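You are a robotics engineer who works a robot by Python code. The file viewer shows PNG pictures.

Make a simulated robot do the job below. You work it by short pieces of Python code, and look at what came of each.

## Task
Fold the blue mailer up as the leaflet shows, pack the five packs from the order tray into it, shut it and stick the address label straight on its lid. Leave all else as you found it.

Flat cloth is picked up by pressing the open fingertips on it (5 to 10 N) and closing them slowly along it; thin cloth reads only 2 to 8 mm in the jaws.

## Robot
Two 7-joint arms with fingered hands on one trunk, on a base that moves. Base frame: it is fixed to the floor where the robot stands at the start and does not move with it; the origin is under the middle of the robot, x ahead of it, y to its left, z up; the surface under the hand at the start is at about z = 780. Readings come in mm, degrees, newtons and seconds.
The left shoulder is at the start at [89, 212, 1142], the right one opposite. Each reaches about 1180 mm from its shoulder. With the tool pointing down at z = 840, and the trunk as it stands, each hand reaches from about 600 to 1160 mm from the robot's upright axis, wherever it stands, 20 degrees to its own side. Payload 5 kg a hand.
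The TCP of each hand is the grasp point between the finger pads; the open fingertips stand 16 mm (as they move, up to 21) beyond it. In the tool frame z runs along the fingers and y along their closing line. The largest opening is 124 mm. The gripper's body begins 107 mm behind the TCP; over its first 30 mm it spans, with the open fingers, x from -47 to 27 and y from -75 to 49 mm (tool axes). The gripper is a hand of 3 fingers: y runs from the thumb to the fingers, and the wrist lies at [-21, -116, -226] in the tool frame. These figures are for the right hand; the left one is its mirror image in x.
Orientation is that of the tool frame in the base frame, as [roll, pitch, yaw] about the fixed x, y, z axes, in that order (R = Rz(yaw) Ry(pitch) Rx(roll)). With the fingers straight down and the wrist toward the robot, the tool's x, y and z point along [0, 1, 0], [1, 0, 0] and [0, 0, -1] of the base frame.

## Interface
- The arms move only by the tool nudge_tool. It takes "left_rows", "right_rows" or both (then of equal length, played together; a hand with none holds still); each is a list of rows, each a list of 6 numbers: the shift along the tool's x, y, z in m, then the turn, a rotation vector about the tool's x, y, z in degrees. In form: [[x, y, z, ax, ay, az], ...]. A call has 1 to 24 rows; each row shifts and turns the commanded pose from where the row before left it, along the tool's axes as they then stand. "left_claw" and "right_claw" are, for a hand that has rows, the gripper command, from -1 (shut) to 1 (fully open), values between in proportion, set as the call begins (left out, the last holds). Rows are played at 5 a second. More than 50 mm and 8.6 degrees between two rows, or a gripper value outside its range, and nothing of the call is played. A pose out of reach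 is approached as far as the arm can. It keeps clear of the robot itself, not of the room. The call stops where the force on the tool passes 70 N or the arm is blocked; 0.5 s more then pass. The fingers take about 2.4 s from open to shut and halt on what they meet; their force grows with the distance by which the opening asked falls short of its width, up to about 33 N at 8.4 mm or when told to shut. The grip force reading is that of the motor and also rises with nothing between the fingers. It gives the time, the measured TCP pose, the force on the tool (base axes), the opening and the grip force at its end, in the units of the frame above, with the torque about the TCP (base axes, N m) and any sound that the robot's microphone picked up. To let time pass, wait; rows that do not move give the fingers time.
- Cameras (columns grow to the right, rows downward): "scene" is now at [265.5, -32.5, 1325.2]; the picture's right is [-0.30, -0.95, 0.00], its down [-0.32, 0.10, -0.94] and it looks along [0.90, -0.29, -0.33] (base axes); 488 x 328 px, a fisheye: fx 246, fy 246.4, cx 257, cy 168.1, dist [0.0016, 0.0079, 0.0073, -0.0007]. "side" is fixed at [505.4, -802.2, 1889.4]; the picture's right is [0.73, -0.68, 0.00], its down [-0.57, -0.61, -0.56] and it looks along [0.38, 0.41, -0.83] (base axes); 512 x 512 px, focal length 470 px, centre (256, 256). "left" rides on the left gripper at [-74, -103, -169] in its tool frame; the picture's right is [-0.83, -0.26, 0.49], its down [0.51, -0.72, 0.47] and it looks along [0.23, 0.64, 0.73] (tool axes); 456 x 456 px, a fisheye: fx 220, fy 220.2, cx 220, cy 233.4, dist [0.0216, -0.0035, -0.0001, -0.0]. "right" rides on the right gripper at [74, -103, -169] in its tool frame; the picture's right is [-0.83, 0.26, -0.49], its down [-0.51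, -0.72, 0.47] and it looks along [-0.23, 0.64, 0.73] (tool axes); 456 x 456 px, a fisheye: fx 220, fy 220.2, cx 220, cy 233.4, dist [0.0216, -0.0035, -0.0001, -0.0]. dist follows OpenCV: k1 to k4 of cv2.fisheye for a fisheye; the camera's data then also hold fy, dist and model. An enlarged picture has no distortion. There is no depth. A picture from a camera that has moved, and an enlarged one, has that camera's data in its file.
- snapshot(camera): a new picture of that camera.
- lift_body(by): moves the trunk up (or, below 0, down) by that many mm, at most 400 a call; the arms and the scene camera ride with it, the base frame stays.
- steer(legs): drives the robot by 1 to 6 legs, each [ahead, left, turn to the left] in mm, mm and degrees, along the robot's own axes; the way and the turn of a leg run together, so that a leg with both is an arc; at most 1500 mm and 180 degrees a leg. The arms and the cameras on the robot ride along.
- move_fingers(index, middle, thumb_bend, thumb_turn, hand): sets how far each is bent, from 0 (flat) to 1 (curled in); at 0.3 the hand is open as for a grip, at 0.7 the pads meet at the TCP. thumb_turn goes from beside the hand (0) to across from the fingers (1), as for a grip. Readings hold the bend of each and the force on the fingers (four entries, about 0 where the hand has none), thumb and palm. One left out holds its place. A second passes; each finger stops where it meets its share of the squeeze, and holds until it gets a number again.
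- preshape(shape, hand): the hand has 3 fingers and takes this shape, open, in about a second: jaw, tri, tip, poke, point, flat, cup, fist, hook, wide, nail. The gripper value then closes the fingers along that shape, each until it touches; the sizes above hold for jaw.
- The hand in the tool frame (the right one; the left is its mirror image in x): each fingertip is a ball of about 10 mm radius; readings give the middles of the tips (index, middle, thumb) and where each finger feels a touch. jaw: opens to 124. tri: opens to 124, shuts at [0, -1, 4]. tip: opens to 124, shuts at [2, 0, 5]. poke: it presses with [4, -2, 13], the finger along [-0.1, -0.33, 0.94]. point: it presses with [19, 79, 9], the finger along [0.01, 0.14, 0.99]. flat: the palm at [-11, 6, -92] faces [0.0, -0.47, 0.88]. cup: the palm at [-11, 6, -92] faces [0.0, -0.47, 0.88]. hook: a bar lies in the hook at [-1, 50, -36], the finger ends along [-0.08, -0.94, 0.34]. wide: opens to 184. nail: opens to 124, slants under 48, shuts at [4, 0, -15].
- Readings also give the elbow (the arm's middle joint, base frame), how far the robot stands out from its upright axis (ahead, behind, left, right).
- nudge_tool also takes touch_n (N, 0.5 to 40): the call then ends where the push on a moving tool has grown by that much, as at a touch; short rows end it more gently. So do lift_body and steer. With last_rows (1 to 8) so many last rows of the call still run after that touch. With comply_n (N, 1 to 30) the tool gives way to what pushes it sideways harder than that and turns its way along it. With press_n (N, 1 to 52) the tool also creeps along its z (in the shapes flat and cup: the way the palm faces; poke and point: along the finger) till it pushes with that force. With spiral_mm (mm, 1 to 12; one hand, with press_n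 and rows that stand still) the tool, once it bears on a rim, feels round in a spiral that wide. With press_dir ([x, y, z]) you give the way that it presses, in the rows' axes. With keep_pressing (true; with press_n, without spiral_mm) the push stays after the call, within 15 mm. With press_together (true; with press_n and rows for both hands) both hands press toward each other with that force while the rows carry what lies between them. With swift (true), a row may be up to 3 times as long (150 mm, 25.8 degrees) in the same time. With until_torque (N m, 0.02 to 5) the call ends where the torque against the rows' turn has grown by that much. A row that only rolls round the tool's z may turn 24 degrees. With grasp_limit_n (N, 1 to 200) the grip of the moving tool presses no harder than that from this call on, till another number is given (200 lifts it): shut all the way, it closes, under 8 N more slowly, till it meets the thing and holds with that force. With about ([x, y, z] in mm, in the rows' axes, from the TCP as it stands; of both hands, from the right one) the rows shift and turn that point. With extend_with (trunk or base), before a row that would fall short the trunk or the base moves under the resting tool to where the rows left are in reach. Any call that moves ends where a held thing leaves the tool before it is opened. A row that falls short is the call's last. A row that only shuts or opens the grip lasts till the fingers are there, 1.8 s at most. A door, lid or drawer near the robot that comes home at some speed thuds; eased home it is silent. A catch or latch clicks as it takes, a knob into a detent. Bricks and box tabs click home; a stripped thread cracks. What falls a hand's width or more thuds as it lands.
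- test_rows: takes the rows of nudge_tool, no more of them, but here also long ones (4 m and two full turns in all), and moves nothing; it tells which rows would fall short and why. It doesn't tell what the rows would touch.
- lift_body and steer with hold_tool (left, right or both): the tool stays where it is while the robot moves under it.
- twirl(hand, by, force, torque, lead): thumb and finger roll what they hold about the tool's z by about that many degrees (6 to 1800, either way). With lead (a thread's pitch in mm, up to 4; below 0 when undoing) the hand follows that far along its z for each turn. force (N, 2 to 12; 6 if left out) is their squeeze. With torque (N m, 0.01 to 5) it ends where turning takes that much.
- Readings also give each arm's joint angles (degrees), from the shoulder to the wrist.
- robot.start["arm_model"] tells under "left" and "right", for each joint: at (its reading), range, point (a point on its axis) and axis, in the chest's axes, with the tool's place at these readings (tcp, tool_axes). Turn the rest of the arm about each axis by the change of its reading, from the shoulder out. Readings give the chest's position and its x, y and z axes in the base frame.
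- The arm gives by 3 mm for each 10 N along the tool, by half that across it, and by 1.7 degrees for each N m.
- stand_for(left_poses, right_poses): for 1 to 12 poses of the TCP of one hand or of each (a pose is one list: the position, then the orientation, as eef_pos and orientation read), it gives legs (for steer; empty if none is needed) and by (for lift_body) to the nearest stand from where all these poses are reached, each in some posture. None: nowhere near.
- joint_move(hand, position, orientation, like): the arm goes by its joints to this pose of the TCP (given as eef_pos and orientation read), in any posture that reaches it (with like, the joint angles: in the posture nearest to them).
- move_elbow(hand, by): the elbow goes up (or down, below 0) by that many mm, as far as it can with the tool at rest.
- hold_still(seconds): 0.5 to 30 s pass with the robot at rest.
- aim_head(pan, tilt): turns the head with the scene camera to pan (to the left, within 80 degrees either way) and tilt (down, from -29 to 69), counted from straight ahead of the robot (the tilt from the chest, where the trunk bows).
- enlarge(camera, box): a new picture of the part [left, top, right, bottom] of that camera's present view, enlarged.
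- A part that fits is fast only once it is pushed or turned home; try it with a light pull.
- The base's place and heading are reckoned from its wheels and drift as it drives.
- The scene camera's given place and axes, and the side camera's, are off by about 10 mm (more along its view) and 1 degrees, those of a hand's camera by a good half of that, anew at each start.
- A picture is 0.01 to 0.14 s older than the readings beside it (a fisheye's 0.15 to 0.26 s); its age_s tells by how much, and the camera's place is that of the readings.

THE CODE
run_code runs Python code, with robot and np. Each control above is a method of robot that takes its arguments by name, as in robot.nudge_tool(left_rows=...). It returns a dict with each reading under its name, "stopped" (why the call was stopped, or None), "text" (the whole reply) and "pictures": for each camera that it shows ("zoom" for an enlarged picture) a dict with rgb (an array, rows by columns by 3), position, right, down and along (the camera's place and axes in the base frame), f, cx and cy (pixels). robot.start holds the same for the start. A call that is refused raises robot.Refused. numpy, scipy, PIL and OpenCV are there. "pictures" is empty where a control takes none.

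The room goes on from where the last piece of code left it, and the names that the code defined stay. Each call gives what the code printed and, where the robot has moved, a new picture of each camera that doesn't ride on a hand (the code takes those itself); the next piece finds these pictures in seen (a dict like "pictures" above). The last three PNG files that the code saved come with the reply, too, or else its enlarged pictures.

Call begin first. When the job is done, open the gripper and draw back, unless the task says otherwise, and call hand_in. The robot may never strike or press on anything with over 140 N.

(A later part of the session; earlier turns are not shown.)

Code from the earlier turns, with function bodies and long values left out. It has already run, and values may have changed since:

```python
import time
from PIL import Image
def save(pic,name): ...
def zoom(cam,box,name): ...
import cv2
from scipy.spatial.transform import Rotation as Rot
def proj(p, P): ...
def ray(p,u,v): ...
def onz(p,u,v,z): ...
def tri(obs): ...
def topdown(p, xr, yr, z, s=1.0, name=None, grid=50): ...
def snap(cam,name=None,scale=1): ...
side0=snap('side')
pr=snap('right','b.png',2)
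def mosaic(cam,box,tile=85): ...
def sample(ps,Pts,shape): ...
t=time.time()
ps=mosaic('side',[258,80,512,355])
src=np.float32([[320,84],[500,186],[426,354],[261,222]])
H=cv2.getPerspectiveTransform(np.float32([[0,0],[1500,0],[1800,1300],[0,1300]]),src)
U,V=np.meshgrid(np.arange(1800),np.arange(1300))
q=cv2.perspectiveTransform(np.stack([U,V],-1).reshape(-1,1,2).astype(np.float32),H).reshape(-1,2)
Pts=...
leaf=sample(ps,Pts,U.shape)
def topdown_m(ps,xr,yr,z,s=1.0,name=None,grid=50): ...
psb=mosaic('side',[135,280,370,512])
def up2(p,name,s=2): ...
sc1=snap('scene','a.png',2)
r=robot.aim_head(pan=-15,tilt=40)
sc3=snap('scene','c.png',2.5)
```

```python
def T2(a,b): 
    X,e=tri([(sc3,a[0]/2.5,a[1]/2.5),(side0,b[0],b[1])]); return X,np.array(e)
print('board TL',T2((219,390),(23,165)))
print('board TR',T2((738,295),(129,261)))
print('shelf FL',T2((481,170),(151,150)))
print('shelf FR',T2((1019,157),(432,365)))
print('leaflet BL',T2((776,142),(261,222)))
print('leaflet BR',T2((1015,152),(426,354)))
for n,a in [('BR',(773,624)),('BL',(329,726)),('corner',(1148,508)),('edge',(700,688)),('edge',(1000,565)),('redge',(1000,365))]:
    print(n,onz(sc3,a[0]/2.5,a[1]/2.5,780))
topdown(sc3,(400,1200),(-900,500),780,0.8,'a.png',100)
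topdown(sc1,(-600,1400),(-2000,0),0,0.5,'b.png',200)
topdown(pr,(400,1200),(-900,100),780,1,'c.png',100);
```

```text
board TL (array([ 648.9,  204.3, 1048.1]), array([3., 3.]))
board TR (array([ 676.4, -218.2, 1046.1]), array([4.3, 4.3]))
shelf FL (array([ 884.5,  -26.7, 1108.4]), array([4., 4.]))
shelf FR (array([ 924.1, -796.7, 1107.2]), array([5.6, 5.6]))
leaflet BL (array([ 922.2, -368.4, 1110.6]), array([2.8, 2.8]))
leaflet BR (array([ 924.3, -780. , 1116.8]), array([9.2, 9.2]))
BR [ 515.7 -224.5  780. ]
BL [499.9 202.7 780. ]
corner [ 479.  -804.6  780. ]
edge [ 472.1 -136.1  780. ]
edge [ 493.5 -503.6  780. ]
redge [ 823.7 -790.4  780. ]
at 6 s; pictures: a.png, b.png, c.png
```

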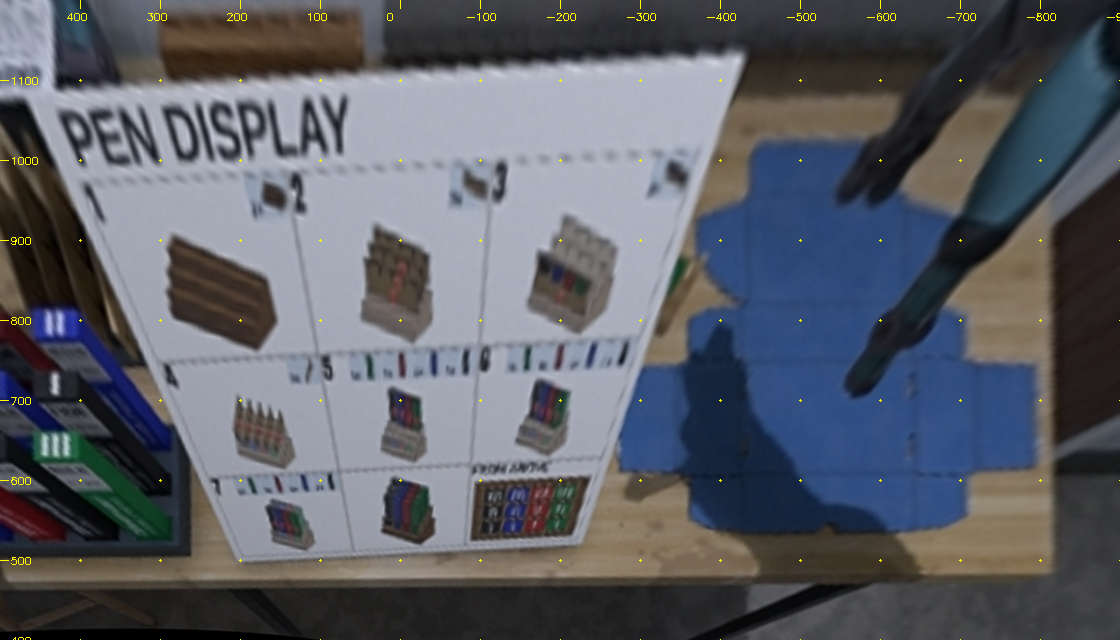

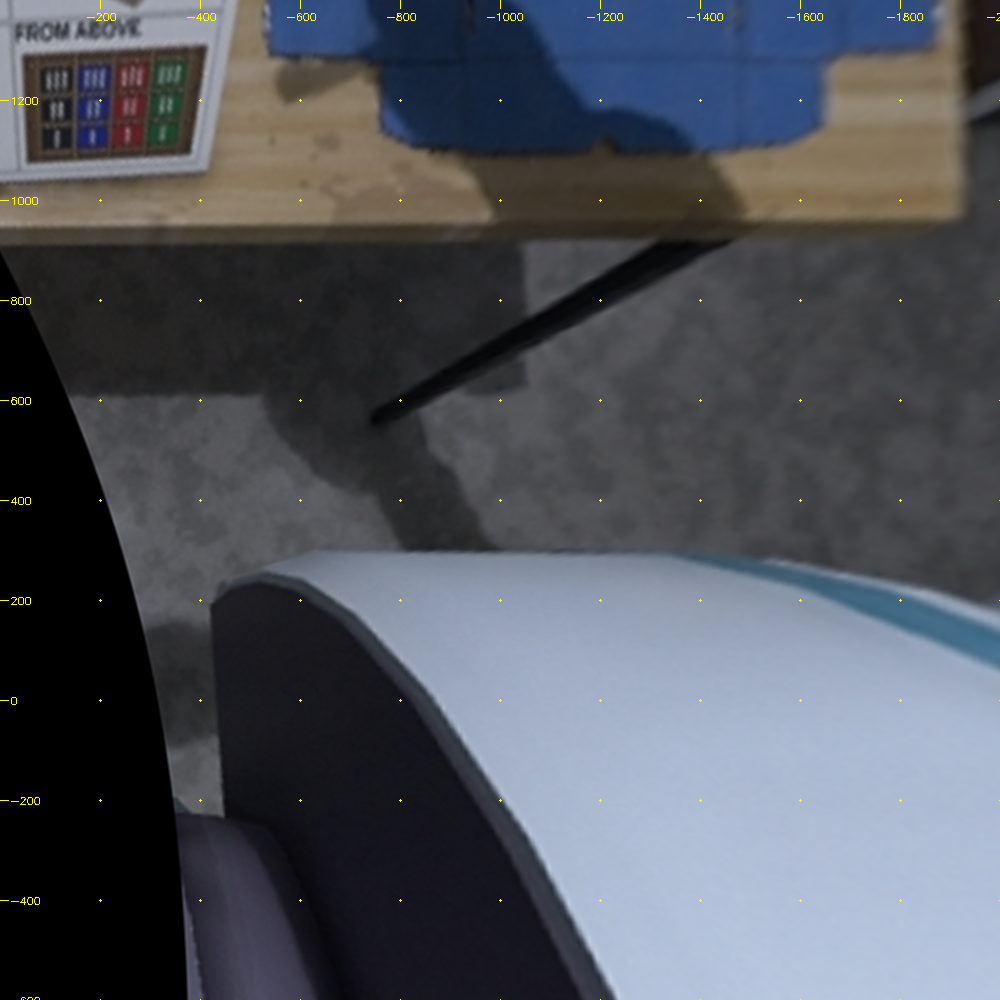

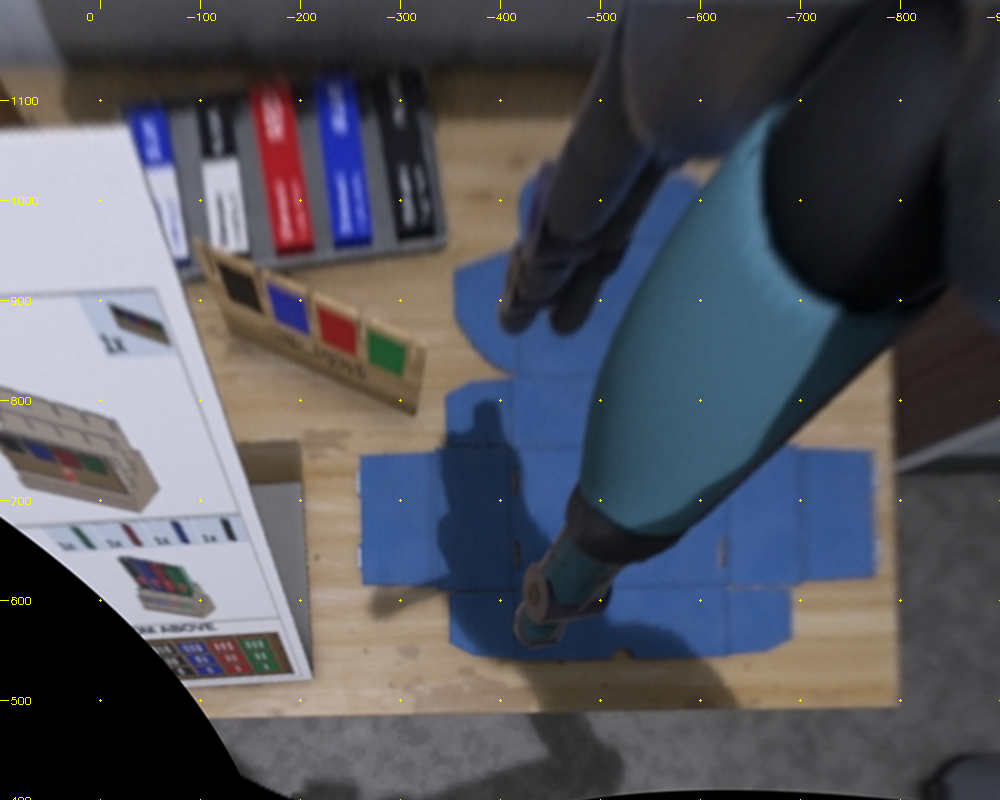

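```python
S=dict(robot.start)
def upd(r):
    for k,v in r.items():
        if k not in('pictures',): S[k]=v
    return r
def pose(h):
    return np.array(S[h+'_eef_pos'],float), Rot.from_euler('xyz',S[h+'_orientation'],degrees=True).as_matrix()
def tips(h):
    p,R=pose(h); return p+np.array(S[h+'_fingertips'])@R.T
def rep(hs=('left','right')):
    if isinstance(hs,str): hs=(hs,)
    print('t',S['clock'],'stopped:',S.get('stopped'), [l for l in S['text'].split('\n') if 'sound' in l.lower() or 'heard' in l.lower()])
    for h in hs:
        print(' ',h,'pos',np.array(S[h+'_eef_pos']),'ori',np.array(S[h+'_orientation']),'F',np.array(S[h+'_contact_force']),'T',S[h+'_torque'],'w',S[h+'_width'],'ff',S[h+'_finger forces'],'elbow',np.array(S[h+'_elbow']),'q',np.array(S[h+'_joint angles']))
r=upd(robot.lift_body(by=200)); print(r['text'])
```

```text
clock: 9.1
left_eef_pos: [807.1, 212.8, 1178.2]
left_orientation: [179.9, -0.1, 89.9]
left_contact_force: [-0.2, 0.1, 0.7]
left_torque: [0.02, 0.05, -0.02]
left_width: 123.5
left_grip_force: 0.1
left_shape: jaw
left_bend: [0.3, 0.3, 0.3, 0.97]
left_finger forces: [0.0, 0.0, 0.1, 0.0, 0.0, 0.0]
left_fingertips: [[-8.9, 71.6, 4.1], [16.0, 70.9, 5.1], [0.7, -71.8, 1.0]]
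left_joint angles: [70.3, 30.6, -30.8, 97.4, 35.9, -98.1, 30.4]
left_elbow: [401.0, 441.9, 1142.1]
right_eef_pos: [625.9, -348.4, 1179.4]
right_orientation: [-179.9, 0.2, 90.0]
right_contact_force: [0.4, 0.5, 0.6]
right_torque: [-0.01, 0.04, -0.01]
right_width: 123.8
right_grip_force: 0.1
right_shape: jaw
right_bend: [0.3, 0.3, 0.3, 0.97]
right_finger forces: [0.0, 0.0, 0.0, 0.0, 0.1, 0.0]
right_fingertips: [[9.3, 70.5, 4.1], [-15.9, 71.8, 5.3], [-0.5, -72.2, 2.2]]
right_joint angles: [65.4, 68.1, -36.7, 122.2, -119.3, 84.9, -136.8]
right_elbow: [203.5, -649.1, 1245.3]
trunk travel left (down, up): [-533.0, 30.0]
robot x, y, heading: [5.2, -2.4, 0.1]
stands out: [902.0, 260.0, 534.0, 741.0]
chest position: [12.1, -0.4, 1354.2]
chest axes: [[0.9704, 0.0001, -0.2415], [-0.0001, 1.0, 0.0], [0.2415, 0.0, 0.9704]]
head pan, tilt: [-15.1, 40.0]
at 9 s; pictures: scene, side
```

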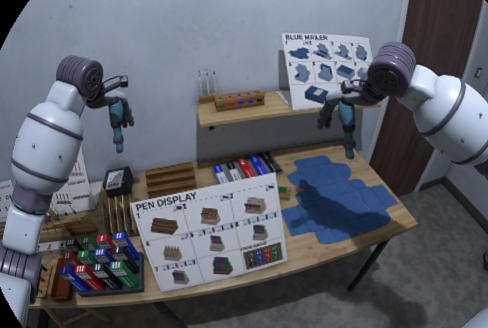

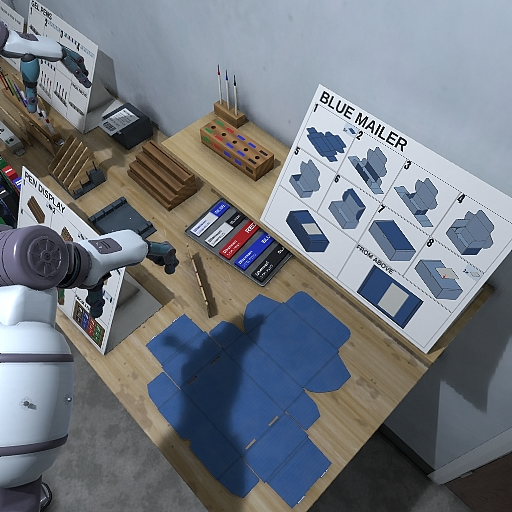

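```python
R0=Rot.from_euler('xyz',[180,0,90],degrees=True).as_matrix()
def rx(a): return Rot.from_euler('x',a,degrees=True).as_matrix()
def ry(a): return Rot.from_euler('y',a,degrees=True).as_matrix()
def rz(a): return Rot.from_euler('z',a,degrees=True).as_matrix()
def eul(R): return Rot.from_matrix(R).as_euler('xyz',degrees=True)
CMD={}
def sync(h=None):
    for k in (['left','right'] if h is None else [h]): CMD[k]=pose(k)
sync()
def interp(a,b,step,astep):
    (p0,Ra),(p1,Rb)=a,b
    w=Rot.from_matrix(Ra.T@Rb).as_rotvec()
    return max(1,int(np.ceil(max(np.linalg.norm(p1-p0)/step,np.degrees(np.linalg.norm(w))/astep)-1e-6)))
def lerp(a,b,t):
    (p0,Ra),(p1,Rb)=a,b
    w=Rot.from_matrix(Ra.T@Rb).as_rotvec()
    return p0+(p1-p0)*t, Ra@Rot.from_rotvec(w*t).as_matrix()
def torows(start,ps):
    rows=[]; p,R=start
    for q,Q in ps:
        rows.append([float(x) for x in np.r_[R.T@(q-p)/1000, np.degrees(Rot.from_matrix(R.T@Q).as_rotvec())]]); p,R=q,Q
    return rows
def norm_wps(h,w):
    if isinstance(w,tuple): w=[w]
    out=[]; last=CMD[h]
    for p,R in w:
        last=(np.array(p,float) if p is not None else last[0], R if R is not None else last[1]); out.append(last)
    return out
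def plan(W,step,astep):
    n=max(len(w) for w in W.values())
    for h in W: W[h]=W[h]+[W[h][-1]]*(n-len(W[h]))
    P={h:[] for h in W}; cur={h:CMD[h] for h in W}
    for i in range(n):
        k=max(interp(cur[h],W[h][i],step,astep) for h in W)
        for h in W:
            P[h]+=[lerp(cur[h],W[h][i],(j+1)/k) for j in range(k)]; cur[h]=W[h][i]
    return P
def go(left=None,right=None,step=30,astep=6,still=0,quiet=False,**kw):
    W={h:norm_wps(h,w) for h,w in (('left',left),('right',right)) if w is not None}
    P=plan(W,step,astep)
    for h in P: P[h]+=[P[h][-1]]*still
    n=len(next(iter(P.values())))
    for i in range(0,n,24):
        a=dict(kw)
        for h in P: a[h+'_rows']=torows(CMD[h],P[h][i:i+24])
        r=upd(robot.nudge_tool(**a))
        for h in P: CMD[h]=P[h][i:i+24][-1]
        if r['stopped']:
            for h in P: sync(h)
            break
    if not quiet:
        rep(tuple(P))
        for h in P:
            p,R=pose(h); print('   err',h,p-CMD[h][0], round(np.degrees(Rot.from_matrix(R.T@CMD[h][1]).magnitude()),1))
    return r
def test(left=None,right=None):
    W={h:norm_wps(h,w) for h,w in (('left',left),('right',right)) if w is not None}
    r=robot.test_rows(**{h+'_rows':torows(CMD[h],W[h]) for h in W}); return r['text']
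print(test(left=([660,213,1178],R0)))
r=go(left=([660,213,1178],R0)); print(r['text'])
```

```text
every row is in reach
left fingertips at the last pose, as now bent (base frame): [[729.0, 203.0, 1176.0], [729.0, 228.0, 1175.0], [586.0, 212.0, 1179.0]]
t 11.3 stopped: None []
  left pos [ 658.9  212.7 1180. ] ori [-179.8    0.2   90. ] F [-0.1 -0.3  0.3] T [0.03, 0.01, -0.02] w 123.5 ff [0.1, 0.0, 0.0, 0.0, 0.0, 0.0] elbow [ 330.7  524.1 1146.9] q [  64.6   43.1  -32.4  121.1   45.4 -103.6   45.3]
   err left [-1.1 -0.3  2. ] 0.3
clock: 11.3
left_eef_pos: [658.9, 212.7, 1180.0]
left_orientation: [-179.8, 0.2, 90.0]
left_contact_force: [-0.1, -0.3, 0.3]
left_torque: [0.03, 0.01, -0.02]
left_width: 123.5
left_grip_force: 0.1
left_shape: jaw
left_bend: [0.3, 0.3, 0.3, 0.97]
left_finger forces: [0.1, 0.0, 0.0, 0.0, 0.0, 0.0]
left_fingertips: [[-8.9, 71.6, 4.1], [15.7, 71.9, 4.3], [0.7, -71.8, 1.0]]
left_joint angles: [64.6, 43.1, -32.4, 121.1, 45.4, -103.6, 45.3]
left_elbow: [330.7, 524.1, 1146.9]
right_eef_pos: [625.7, -349.0, 1182.3]
right_orientation: [-180.0, 0.2, 90.0]
right_contact_force: [0.5, 0.2, 0.0]
right_torque: [0.03, 0.02, 0.01]
right_width: 123.8
right_grip_force: 0.0
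right_shape: jaw
right_bend: [0.3, 0.3, 0.3, 0.97]
right_finger forces: [0.1, 0.1, 0.0, 0.0, 0.0, 0.1]
right_fingertips: [[9.3, 70.5, 4.1], [-15.9, 71.8, 5.3], [-0.5, -72.2, 2.2]]
right_joint angles: [65.2, 67.9, -36.8, 122.0, -119.4, 84.8, -136.8]
right_elbow: [203.6, -646.1, 1248.1]
left joints allow a turn about the tool's z of: [220.0, -130.0]
trunk travel left (down, up): [-533.0, 30.0]
robot x, y, heading: [5.1, -2.4, 0.1]
stands out: [753.0, 260.0, 619.0, 741.0]
chest position: [9.3, -0.3, 1355.6]
chest axes: [[0.9718, 0.0, -0.2357], [0.0, 1.0, 0.0001], [0.2357, -0.0001, 0.9718]]
head pan, tilt: [-15.1, 40.0]
at 11 s; pictures: scene, side
```

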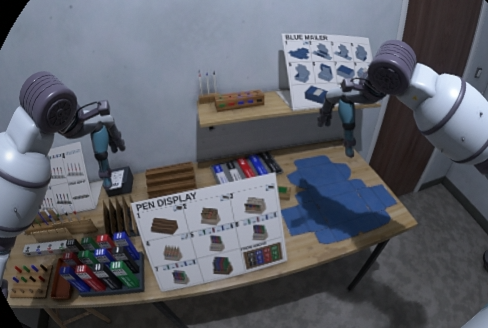

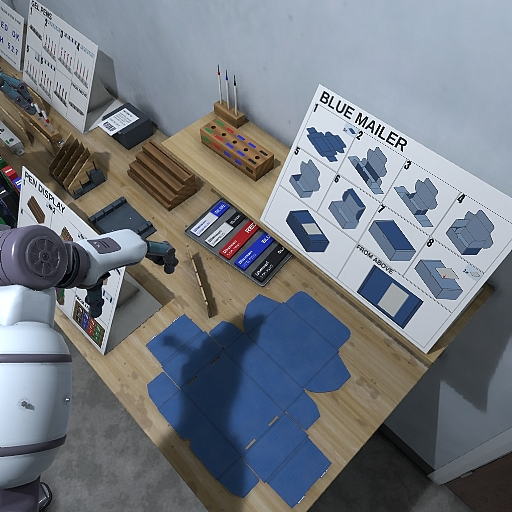

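```python
FD=[]
for b in [0,0.1,0.2,0.3,0.4,0.5,0.6,0.7,0.8,0.9,1.0]:
    r=upd(robot.move_fingers(index=b,middle=b,thumb_bend=0.1,thumb_turn=0.0,hand='right'))
    FD.append((r['right_bend'],r['right_fingertips'])); print(FD[-1])
r=upd(robot.move_fingers(index=0.0,middle=0.0,hand='right'))
for tt in [0,0.5,1.0]:
    for b in [0,0.3,0.5,0.7,1.0]:
        r=upd(robot.move_fingers(thumb_bend=b,thumb_turn=tt,hand='right'))
        FD.append((r['right_bend'],r['right_fingertips'])); print(tt,b,FD[-1][0],FD[-1][1][2])
for sh in ['jaw','tri','tip','poke','point','flat','cup','fist','hook','wide','nail']:
    r=upd(robot.preshape(shape=sh,hand='right')); print(sh,r['right_bend'],r['right_fingertips'],r['right_width'])
    FD.append((r['right_bend'],r['right_fingertips']))
```

```text
([0.18, 0.07, 0.12, 0.73], [[13.2, 91.9, -6.3], [-14.8, 119.5, -15.8], [48.8, -93.1, -13.6]])
([0.09, 0.1, 0.16, 0.47], [[12.7, 103.8, -15.3], [-15.9, 114.7, -9.0], [92.5, -84.5, -38.2]])
([0.22, 0.2, 0.11, 0.26], [[9.8, 83.9, -2.2], [-16.1, 93.6, 1.3], [122.0, -70.1, -73.5]])
([0.31, 0.3, 0.26, 0.02], [[8.5, 70.8, 4.1], [-15.4, 72.7, 5.5], [134.2, -48.8, -103.4]])
([0.37, 0.4, 0.06, 0.05], [[9.0, 60.9, 4.8], [-15.0, 56.0, 4.7], [132.7, -52.1, -106.1]])
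([0.5, 0.49, 0.06, 0.05], [[9.2, 40.0, 4.5], [-15.5, 41.1, 5.5], [132.7, -52.1, -106.1]])
([0.6, 0.6, 0.06, 0.05], [[9.3, 25.0, 4.5], [-15.6, 25.3, 4.6], [132.7, -51.7, -107.7]])
([0.69, 0.7, 0.05, 0.05], [[9.4, 10.1, 5.1], [-15.1, 9.9, 5.4], [132.8, -52.7, -107.4]])
([0.76, 0.79, 0.05, 0.05], [[7.7, -5.6, -6.2], [-13.5, -9.4, -17.5], [132.8, -52.7, -107.4]])
([0.84, 0.9, 0.12, 0.0], [[8.0, -18.7, -28.2], [-14.6, -16.5, -45.9], [134.5, -52.2, -107.3]])
([0.92, 1.0, 0.12, 0.0], [[6.7, -19.8, -52.4], [-14.1, -9.0, -68.8], [134.5, -52.2, -107.3]])
0 0 [0.27, 0.34, 0.01, 0.0] [132.8, -57.5, -109.7]
0 0.3 [0.02, 0.15, 0.29, 0.01] [133.5, -35.6, -97.7]
0 0.5 [0.0, 0.03, 0.4, 0.09] [125.1, -5.4, -90.7]
0 0.7 [0.0, 0.0, 0.33, 0.08] [118.2, 18.8, -85.8]
0 1.0 [0.0, 0.0, 0.93, 0.19] [79.6, 49.4, -68.1]
0.5 0 [0.0, 0.0, 0.32, 0.39] [98.8, -66.0, -35.4]
0.5 0.3 [0.0, 0.0, 0.3, 0.5] [88.6, -69.0, -25.1]
0.5 0.5 [0.0, 0.0, 0.32, 0.56] [85.5, -58.7, -21.8]
0.5 0.7 [0.0, 0.0, 0.76, 0.45] [77.6, -17.3, -13.0]
0.5 1.0 [0.0, 0.0, 1.0, 0.24] [51.3, 39.6, -39.3]
1.0 0 [0.0, 0.0, 0.26, 0.39] [96.5, -63.4, -32.3]
1.0 0.3 [0.0, 0.0, 0.31, 0.77] [40.1, -75.1, -1.6]
1.0 0.5 [0.0, 0.0, 0.32, 1.0] [-2.6, -62.4, 3.5]
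1.0 0.7 [0.0, 0.0, 0.23, 1.0] [-3.3, -23.8, 7.3]
1.0 1.0 [0.0, 0.0, 0.77, 0.93] [4.0, 13.5, -2.3]
jaw [0.4, 0.41, 0.42, 0.97] [[8.1, 56.3, 4.8], [-15.9, 54.7, 6.1], [3.8, -54.0, 3.9]] 91.0
tri [0.31, 0.3, 0.34, 0.97] [[12.0, 70.8, 3.3], [-12.2, 70.7, 5.5], [-0.6, -72.3, 1.5]] 115.9
tip [0.32, 0.91, 0.34, 0.97] [[0.2, 66.2, 5.6], [-12.9, -3.2, -53.7], [-0.6, -72.3, 1.5]] 111.9
poke [0.68, 0.91, 1.0, 0.89] [[4.6, 6.1, 5.4], [-12.9, -3.9, -55.0], [16.7, -0.2, -42.9]] 0.0
point [0.27, 0.98, 0.98, 0.63] [[18.8, 78.3, 0.3], [-13.7, -9.1, -66.0], [22.5, 41.1, -33.8]] 0.0
flat [0.01, 0.06, 0.34, 0.1] [[15.5, 115.8, -26.8], [-14.7, 121.2, -14.2], [53.3, 69.4, -60.0]] 0.0
cup [0.0, 0.0, 0.33, 0.13] [[25.4, 121.7, -35.3], [-14.2, 133.3, -26.8], [66.4, 52.2, -43.8]] 60.0
fist [0.99, 0.98, 0.9, 0.65] [[7.9, -6.7, -67.2], [-14.6, -8.6, -66.8], [26.5, 24.9, -24.3]] 0.0
hook [0.55, 0.49, 0.75, 0.12] [[11.8, 45.4, -16.8], [-13.9, 50.7, -10.0], [61.0, 61.3, -53.0]] 40.1
wide [0.16, 0.17, 0.01, 0.79] [[7.9, 100.7, -18.9], [-14.4, 100.2, -16.5], [11.1, -95.7, -11.3]] 153.1
nail [0.29, 0.9, 0.3, 0.97] [[-0.2, 74.6, 1.6], [-13.2, -1.8, -52.5], [1.1, -74.9, 2.2]] 115.6
at 57 s; pictures: scene, side
```

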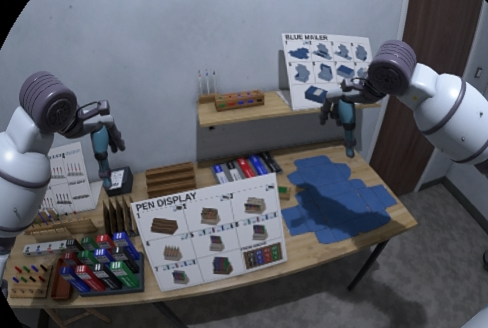

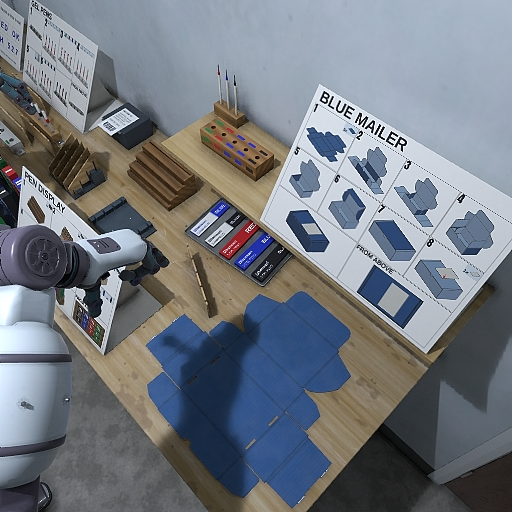

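```python
upd(robot.preshape(shape='jaw',hand='right'))
upd(robot.aim_head(pan=-80,tilt=35)); sc1=snap('scene','a.png',2)
upd(robot.aim_head(pan=80,tilt=35)); sc2=snap('scene','b.png',2)
upd(robot.aim_head(pan=0,tilt=35))
pl=snap('left','c.png',2)
```

```text
at 69 s; pictures: scene, side, a.png, b.png, c.png
```

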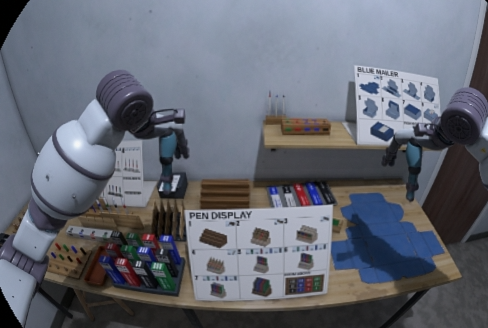

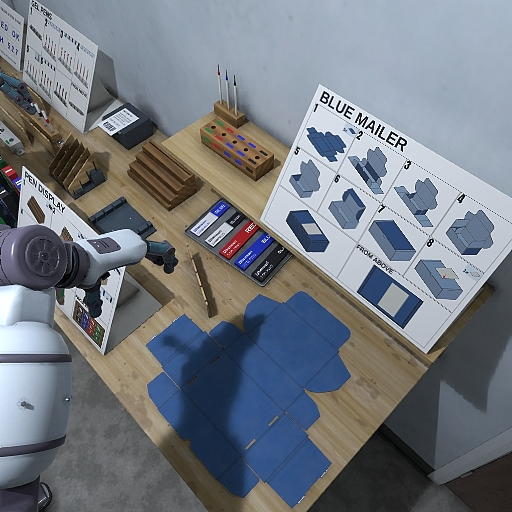

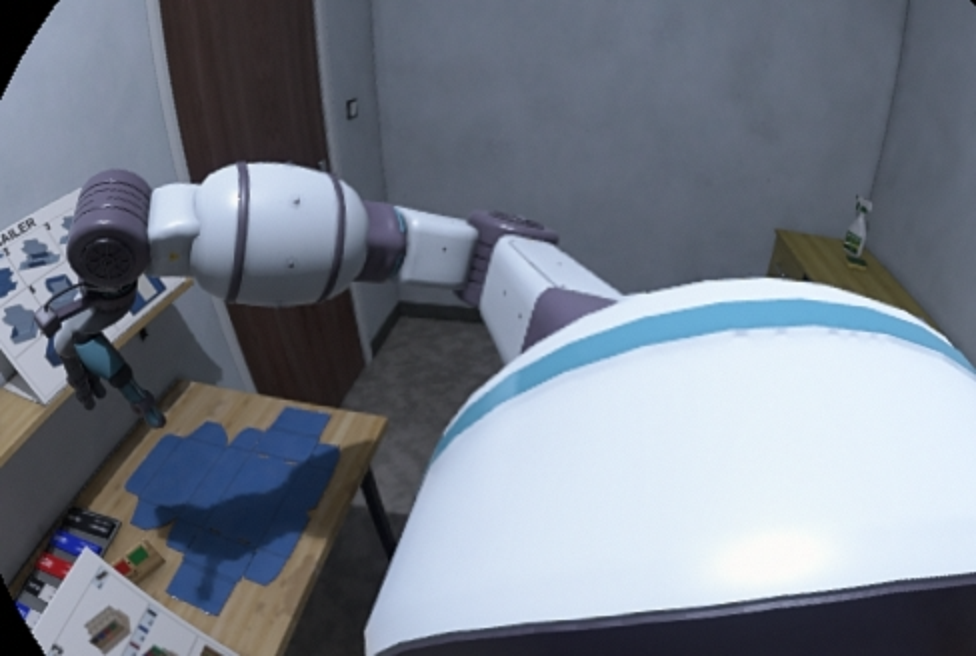

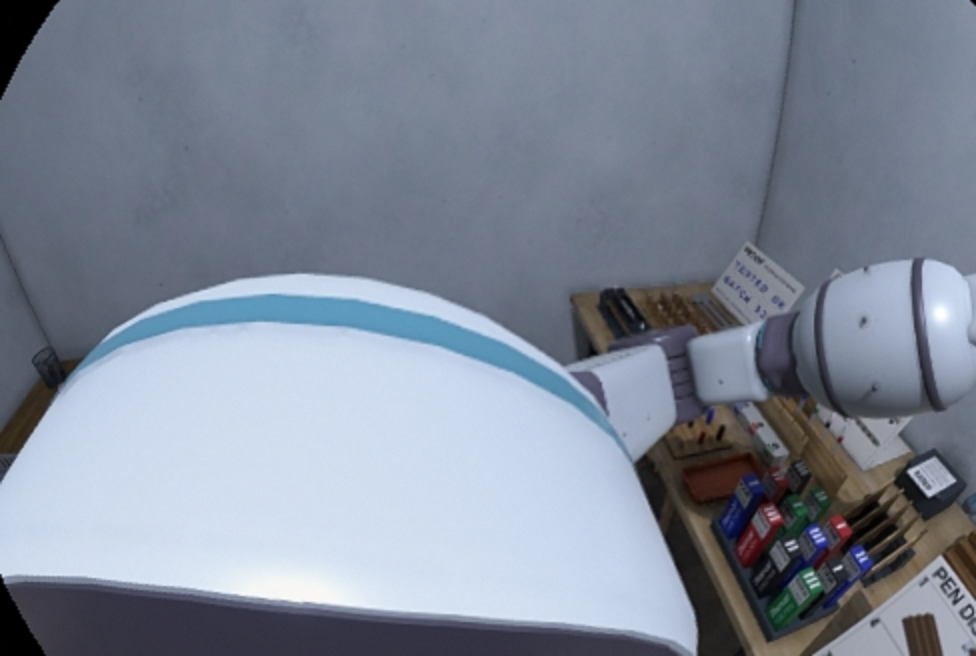

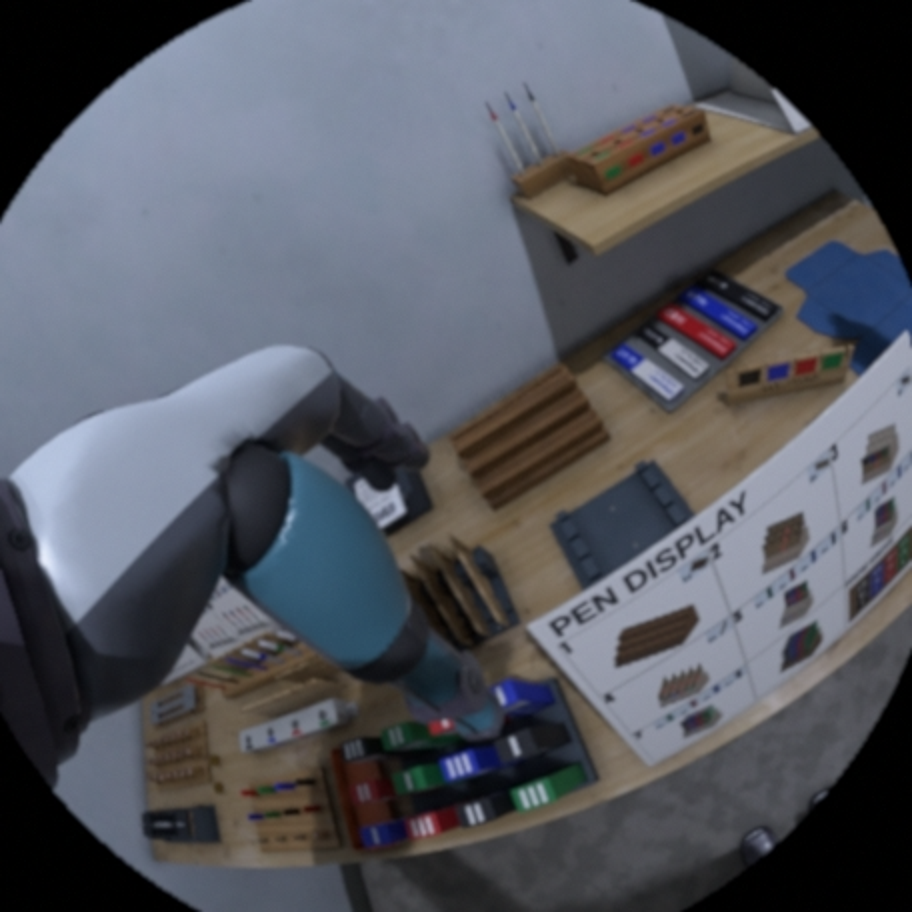

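```python
print('right wall base',onz(sc1,400/2,315/2,0),onz(sc1,470/2,322/2,0))
for z in (750,900): print('sideboard corner',z,onz(sc1,777/2,230/2,z))
d=ray(sc1,872/2,200/2); print('back corner dir',d, sc1['position']+d*(-2400-sc1['position'][1])/d[1])
side1=snap('side')
zoom('side',[80,90,165,175],'a.png')
upd(robot.aim_head(pan=25,tilt=30)); sc=snap('scene')
uv=proj(sc,[960,380,850])[0]; print(uv)
zl=zoom('scene',[uv[0]-40,uv[1]-40,uv[0]+40,uv[1]+40],'b.png')
```

```text
right wall base [ 1159.9 -2350.7     0. ] [  730.9 -2347.3     0. ]
sideboard corner 750 [ -802.8 -2275.3   750. ]
sideboard corner 900 [ -631.2 -1854.2   900. ]
back corner dir [-0.5 -0.8 -0.2] [-1352.2 -2400.    955.5]
[264.6 203.3]
at 73 s; pictures: scene, side, a.png, b.png
```

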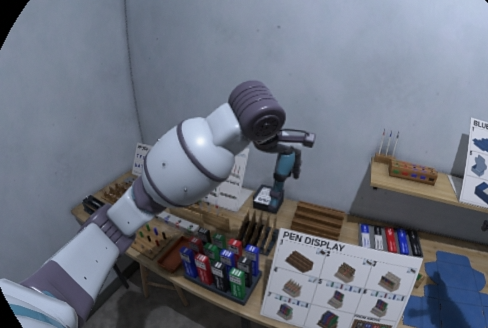

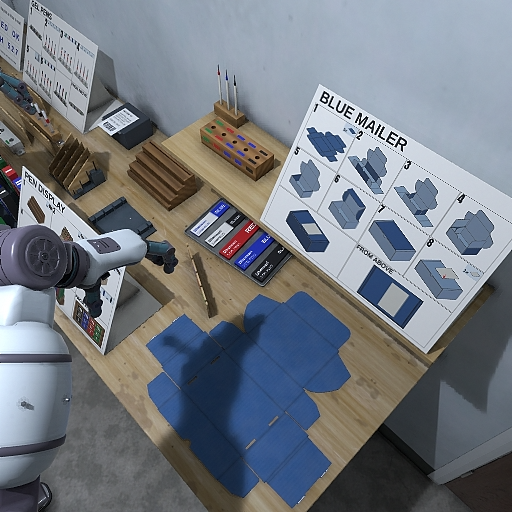

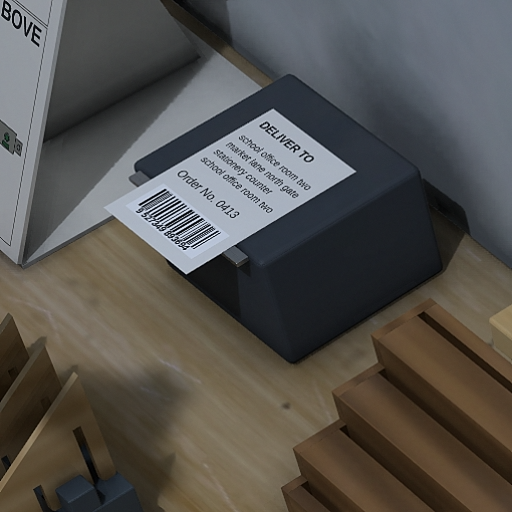

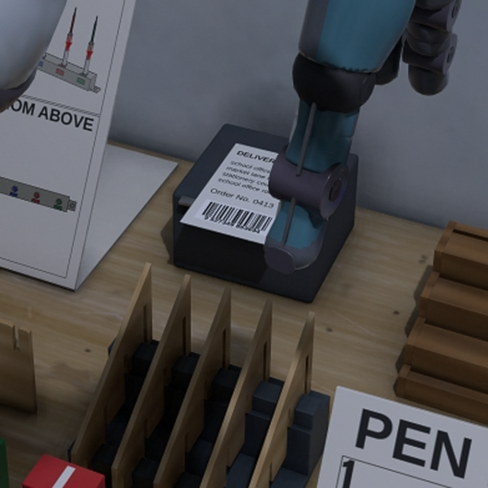

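```python
upd(robot.aim_head(pan=0,tilt=35))
r=upd(robot.steer(legs=[[-200,0,0],[0,-640,0]])); sync(); print(r['text'])
```

```text
clock: 83.8
left_eef_pos: [452.0, -442.9, 1180.8]
left_orientation: [180.0, 0.0, 89.2]
left_contact_force: [-0.3, 0.2, 0.5]
left_torque: [0.06, -0.01, 0.01]
left_width: 123.5
left_grip_force: 0.1
left_shape: jaw
left_bend: [0.3, 0.3, 0.3, 0.97]
left_finger forces: [0.0, 0.1, 0.0, 0.0, 0.0, 0.1]
left_fingertips: [[-8.9, 71.6, 4.1], [15.7, 71.9, 4.3], [0.7, -71.8, 1.0]]
left_joint angles: [64.7, 43.1, -32.5, 121.1, 45.4, -103.6, 45.3]
left_elbow: [127.9, -125.4, 1147.4]
right_eef_pos: [414.7, -1003.0, 1181.9]
right_orientation: [180.0, 0.1, 89.1]
right_contact_force: [1.0, -0.1, 0.7]
right_torque: [0.04, 0.02, -0.05]
right_width: 115.6
right_grip_force: 0.0
right_shape: jaw
right_bend: [0.3, 0.3, 0.34, 0.97]
right_finger forces: [0.1, 0.0, 0.0, 0.0, 0.0, 0.0]
right_fingertips: [[9.7, 70.0, 4.1], [-14.7, 70.3, 3.8], [-0.4, -72.1, 1.9]]
right_joint angles: [65.2, 68.0, -36.8, 122.0, -119.4, 84.8, -136.8]
right_elbow: [-13.5, -1293.5, 1250.2]
trunk travel left (down, up): [-534.0, 30.0]
robot x, y, heading: [-207.2, -645.8, -0.7]
stands out: [753.0, 260.0, 618.0, 742.0]
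chest position: [-198.0, -646.8, 1356.4]
chest axes: [[0.9718, -0.0134, -0.2354], [0.0141, 0.9999, 0.0013], [0.2354, -0.0046, 0.9719]]
head pan, tilt: [-0.1, 34.9]
at 84 s; pictures: scene, side
```

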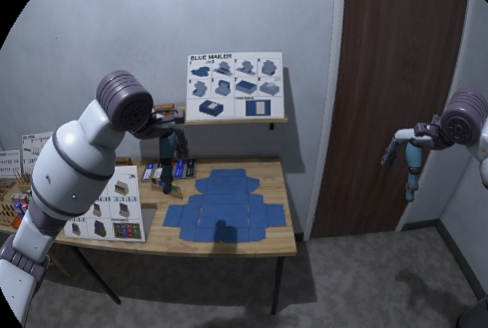

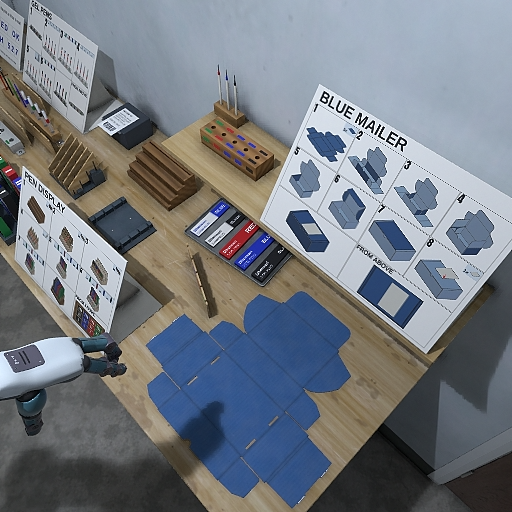

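```python
Rv=ry(35)@rz(90)@R0
print(test(right=([420,-760,1130],Rv)))
r=go(right=([420,-760,1130],Rv))
upd(robot.aim_head(pan=-15,tilt=22))
def handview(h,cam='scene',axis=0,off=0,name=None,half=75):
    p,R=pose(h); sc=snap(cam); c=p+R@np.array([0,-20,-100]); uv=proj(sc,c)[0]
    H,W=sc['rgb'].shape[:2]
    x0=int(np.clip(uv[0]-half,0,W-2*half)); y0=int(np.clip(uv[1]-half,0,H-2*half))
    z=robot.enlarge(camera=cam,box=[x0,y0,x0+2*half,y0+2*half])['pictures']['zoom']
    s=1.5; a=np.arange(-200,160,1/s); b=np.arange(-290,40,1/s); A,B=np.meshgrid(a,b)
    L=np.stack([np.full(A.size,off),A.ravel(),B.ravel()],-1) if axis==0 else np.stack([A.ravel(),np.full(A.size,off),B.ravel()],-1)
    im=sample([z],p+L@R.T,A.shape)
    for u in range(-200,160,50):
        cv2.putText(im,str(u),(int((u+200)*s)-10,12),0,0.4,(255,255,0),1)
        for v in range(-250,40,50):
            cv2.circle(im,(int((u+200)*s),int((v+290)*s)),2,(255,255,0),-1); cv2.putText(im,str(v),(0,int((v+290)*s)+4),0,0.4,(255,255,0),1)
    for t in S[h+'_fingertips']:
        cv2.circle(im,(int((t[1-axis]+200)*s),int((t[2]+290)*s)),int(10*s),(255,0,0),1)
    if name: Image.fromarray(im).save(name)
    return im
ims=[handview('right')]
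upd(robot.nudge_tool(right_rows=[[0]*6]*12,right_claw=-1)); ims.append(handview('right')); print(S['right_fingertips'])
for sh in ['poke','point','flat']:
    upd(robot.preshape(shape=sh,hand='right')); upd(robot.hold_still(seconds=2)); ims.append(handview('right')); print(sh,S['right_bend'],S['right_fingertips'])
upd(robot.preshape(shape='nail',hand='right')); upd(robot.hold_still(seconds=2));upd(robot.nudge_tool(right_rows=[[0]*6]*12,right_claw=-0.7)); ims.append(handview('right')); print(S['right_fingertips'],S['right_width'])
Image.fromarray(np.vstack([np.hstack(ims[:3]),np.hstack(ims[3:])])).save('a.png')
```

```text
right hand would fall short: row 1 (row 1: joint 7 at its end (1 is at the shoulder); short by 137.0 mm and 53.0 degrees; another posture of the arm reaches the last pose; with extend_with the robot looks for a place from which the rows are in reach)
right fingertips at the last pose, as now bent (base frame): [[409.0, -689.0, 1132.0], [429.0, -688.0, 1118.0], [418.0, -831.0, 1128.0]]
t 88.2 stopped: None []
  right pos [ 415.2 -892.3 1156.9] ori [-172.4  -15.3  128. ] F [-0.5  0.4 -0.2] T [0.02, 0.03, 0.03] w 115.6 ff [0.0, 0.1, 0.0, 0.1, 0.1, 0.0] elbow [   64.4 -1243.1  1208.3] q [  69.2   56.1  -40.2  107.6  -90.3   83.5 -172.4]
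   err right [  -4.8 -132.3   26.9] 52.7
[[7.3, 59.6, 6.9], [-15.3, 4.8, 3.8], [1.1, -5.6, 2.2]]
poke [0.71, 0.93, 1.0, 1.0] [[5.7, 0.3, 4.0], [-11.5, -3.6, -56.5], [7.8, -4.5, -50.4]]
point [0.28, 1.0, 0.99, 0.87] [[19.0, 76.8, 0.1], [-13.8, -9.6, -68.9], [22.4, 36.2, -32.1]]
flat [0.0, 0.0, 0.7, 0.0] [[16.1, 118.8, -29.7], [-14.7, 130.8, -23.5], [52.1, 67.8, -57.9]]
[[5.2, 19.0, -13.8], [-13.2, -3.6, -57.1], [3.6, -19.5, -17.5]] 17.7
at 117 s; pictures: scene, side, a.png
```

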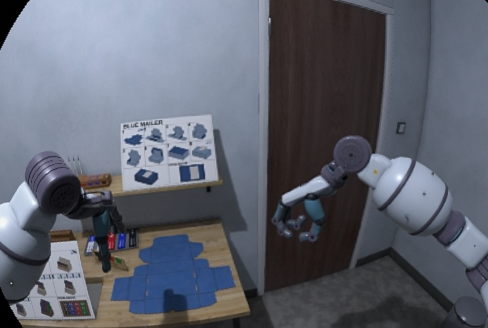

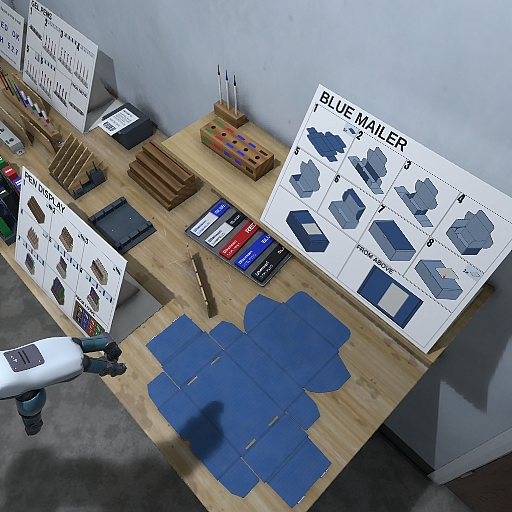

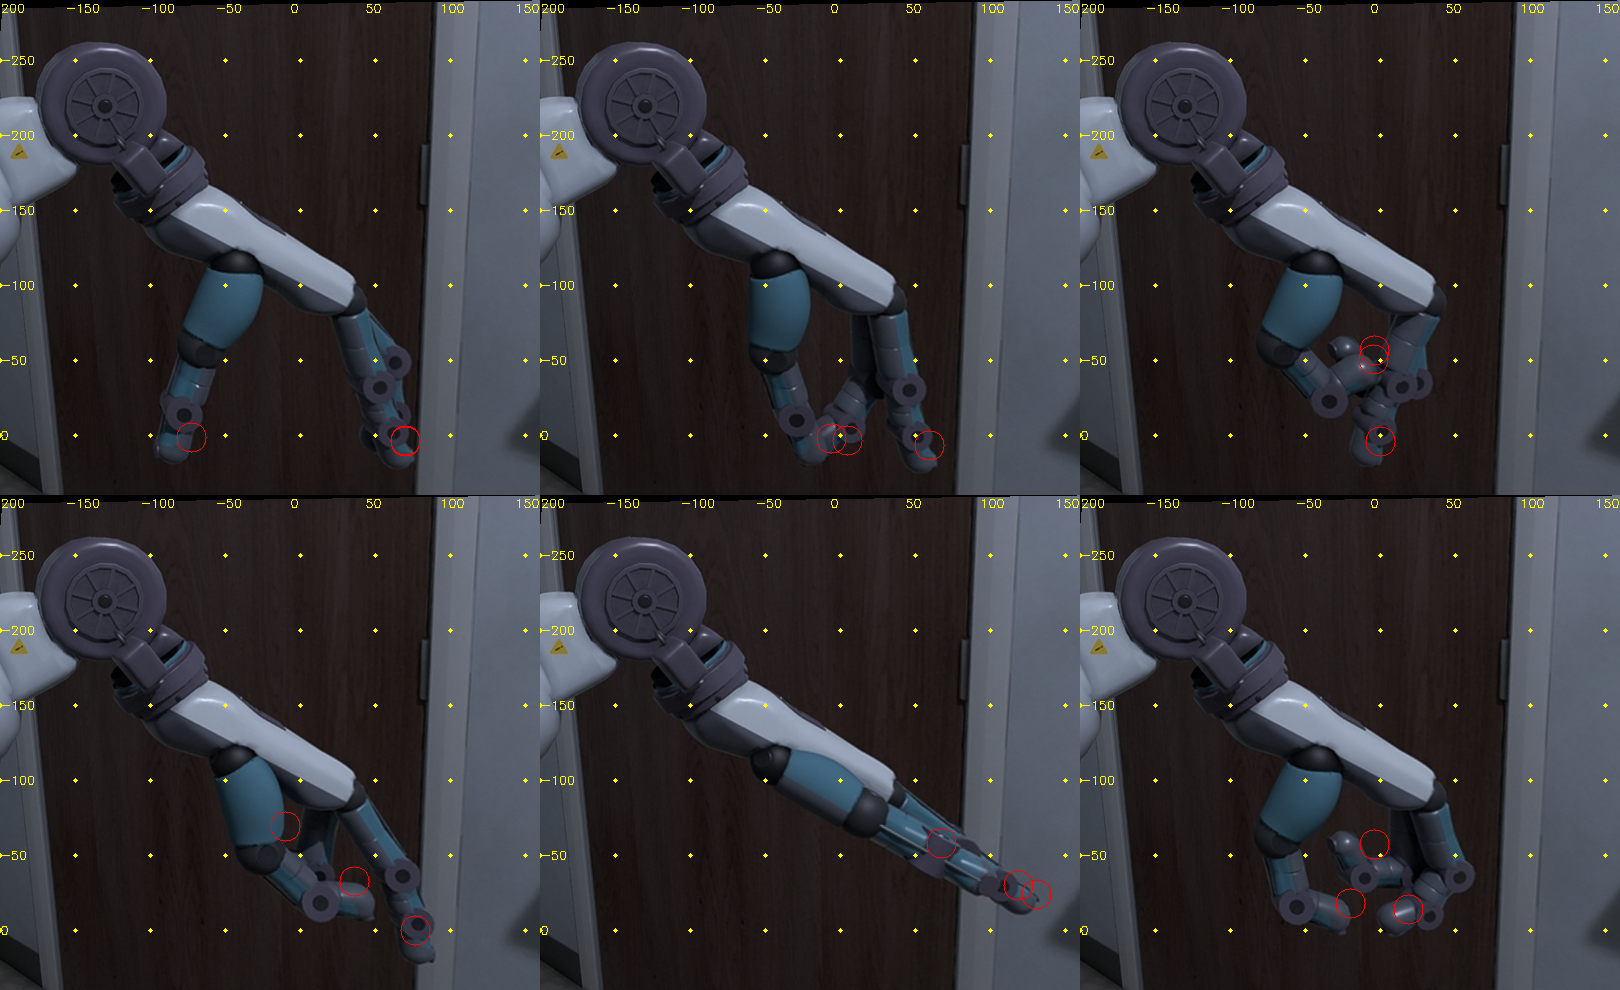

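```python
AM=robot.start['arm_model']
def chest():
    return np.array(S['chest position']), np.array(S['chest axes']).T
def fk(h,q,ch=None):
    m=AM[h]; R=np.eye(3); t=np.zeros(3); pts=[]; axs=[]
    for i in range(7):
        a=np.array(m['axis'][i]); a=a/np.linalg.norm(a); c=np.array(m['point'][i])
        pts.append(R@c+t); axs.append(R@a)
        Ri=Rot.from_rotvec(a*np.radians(q[i]-m['at'][i])).as_matrix()
        t=t+R@(c-Ri@c); R=R@Ri
    cp,cR=ch if ch is not None else chest()
    return cp+cR@(R@np.array(m['tcp'])+t), cR@R@np.array(m['tool_axes']).T, cp+np.array(pts)@cR.T, np.array(axs)@cR.T
def ik(h,p,R,q0,ch=None,it=60):
    q=np.array(q0,float); rg=np.array(AM[h]['range'])
    for _ in range(it):
        pp,RR,pts,axs=fk(h,q,ch)
        e=np.r_[p-pp,300*Rot.from_matrix(R@RR.T).as_rotvec()]
        if np.linalg.norm(e)<0.5: break
        J=np.vstack([np.cross(axs,pp-pts).T,300*axs.T])
        mid=rg.mean(1); hw=(rg[:,1]-rg[:,0])/2
        w=1/(1+3*(np.abs(q-mid)/hw)**6)
        Jw=J*w
        dq=w*(Jw.T@np.linalg.solve(Jw@Jw.T+100*np.eye(6),e)); dq=np.degrees(dq); dq*=min(1,12/np.abs(dq).max())
        q=np.clip(q+dq,rg[:,0]+2,rg[:,1]-2)
    return q,np.linalg.norm(e),pts
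for h in ('left','right'):
    p,R,pts,_=fk(h,S[h+'_joint angles']); print(p,S[h+'_eef_pos'],eul(R),pts[[1,3,5]])
upd(robot.preshape(shape='jaw',hand='right'))
q,e,pts=ik('right',np.array([480,-880,1180.]),R0,[65,43,-32,121,45,-103,45]); print(q,e,pts[[3,5]])
try:
    r=upd(robot.joint_move(hand='right',position=[480,-880,1180],orientation=[180,0,90],like=[float(x) for x in q])); sync(); rep()
except robot.Refused as ex: print(ex)
```

```text
[ 453.3 -441.2 1180.9] [453.1, -441.2, 1180.9] [179.9   0.2  89.2] [[-174.2 -432.8 1349.7]
 [ 131.5 -124.2 1146. ]
 [ 337.6 -417.5 1406.2]]
[ 416.1 -892.2 1156.2] [415.2, -892.6, 1156.8] [-172.4  -15.4  128. ] [[ -180.1  -856.2  1349.7]
 [   65.3 -1243.8  1209.6]
 [  400.9 -1010.6  1380.8]]
[  65.1   41.7  -31.1  116.1   44.4 -101.8   40.2] 0.003510248812159391 [[  123.4 -1164.8  1142.9]
 [  364.2  -901.3  1405.5]]
t 124.9 stopped: None []
  left pos [ 452.9 -441.4 1181.1] ori [180.    0.1  89.2] F [-0.7 -0.3  0.7] T [-0.02, 0.03, 0.02] w 123.5 ff [0.0, 0.1, 0.1, 0.0, 0.0, 0.1] elbow [ 128.3 -125.2 1148.3] q [  64.6   43.1  -32.5  121.1   45.4 -103.6   45.3]
  right pos [ 479.5 -879.2 1179.9] ori [179.8  -0.2  89.9] F [ 0.7 -0.1 -0.2] T [-0.02, -0.03, 0.01] w 119.2 ff [0.0, 0.1, 0.1, 0.0, 0.1, 0.0] elbow [  110.9 -1205.9  1206.9] q [ 72.9  49.2 -43.7 116.   50.7 -93.9  47.2]
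at 125 s; pictures: scene, side
```

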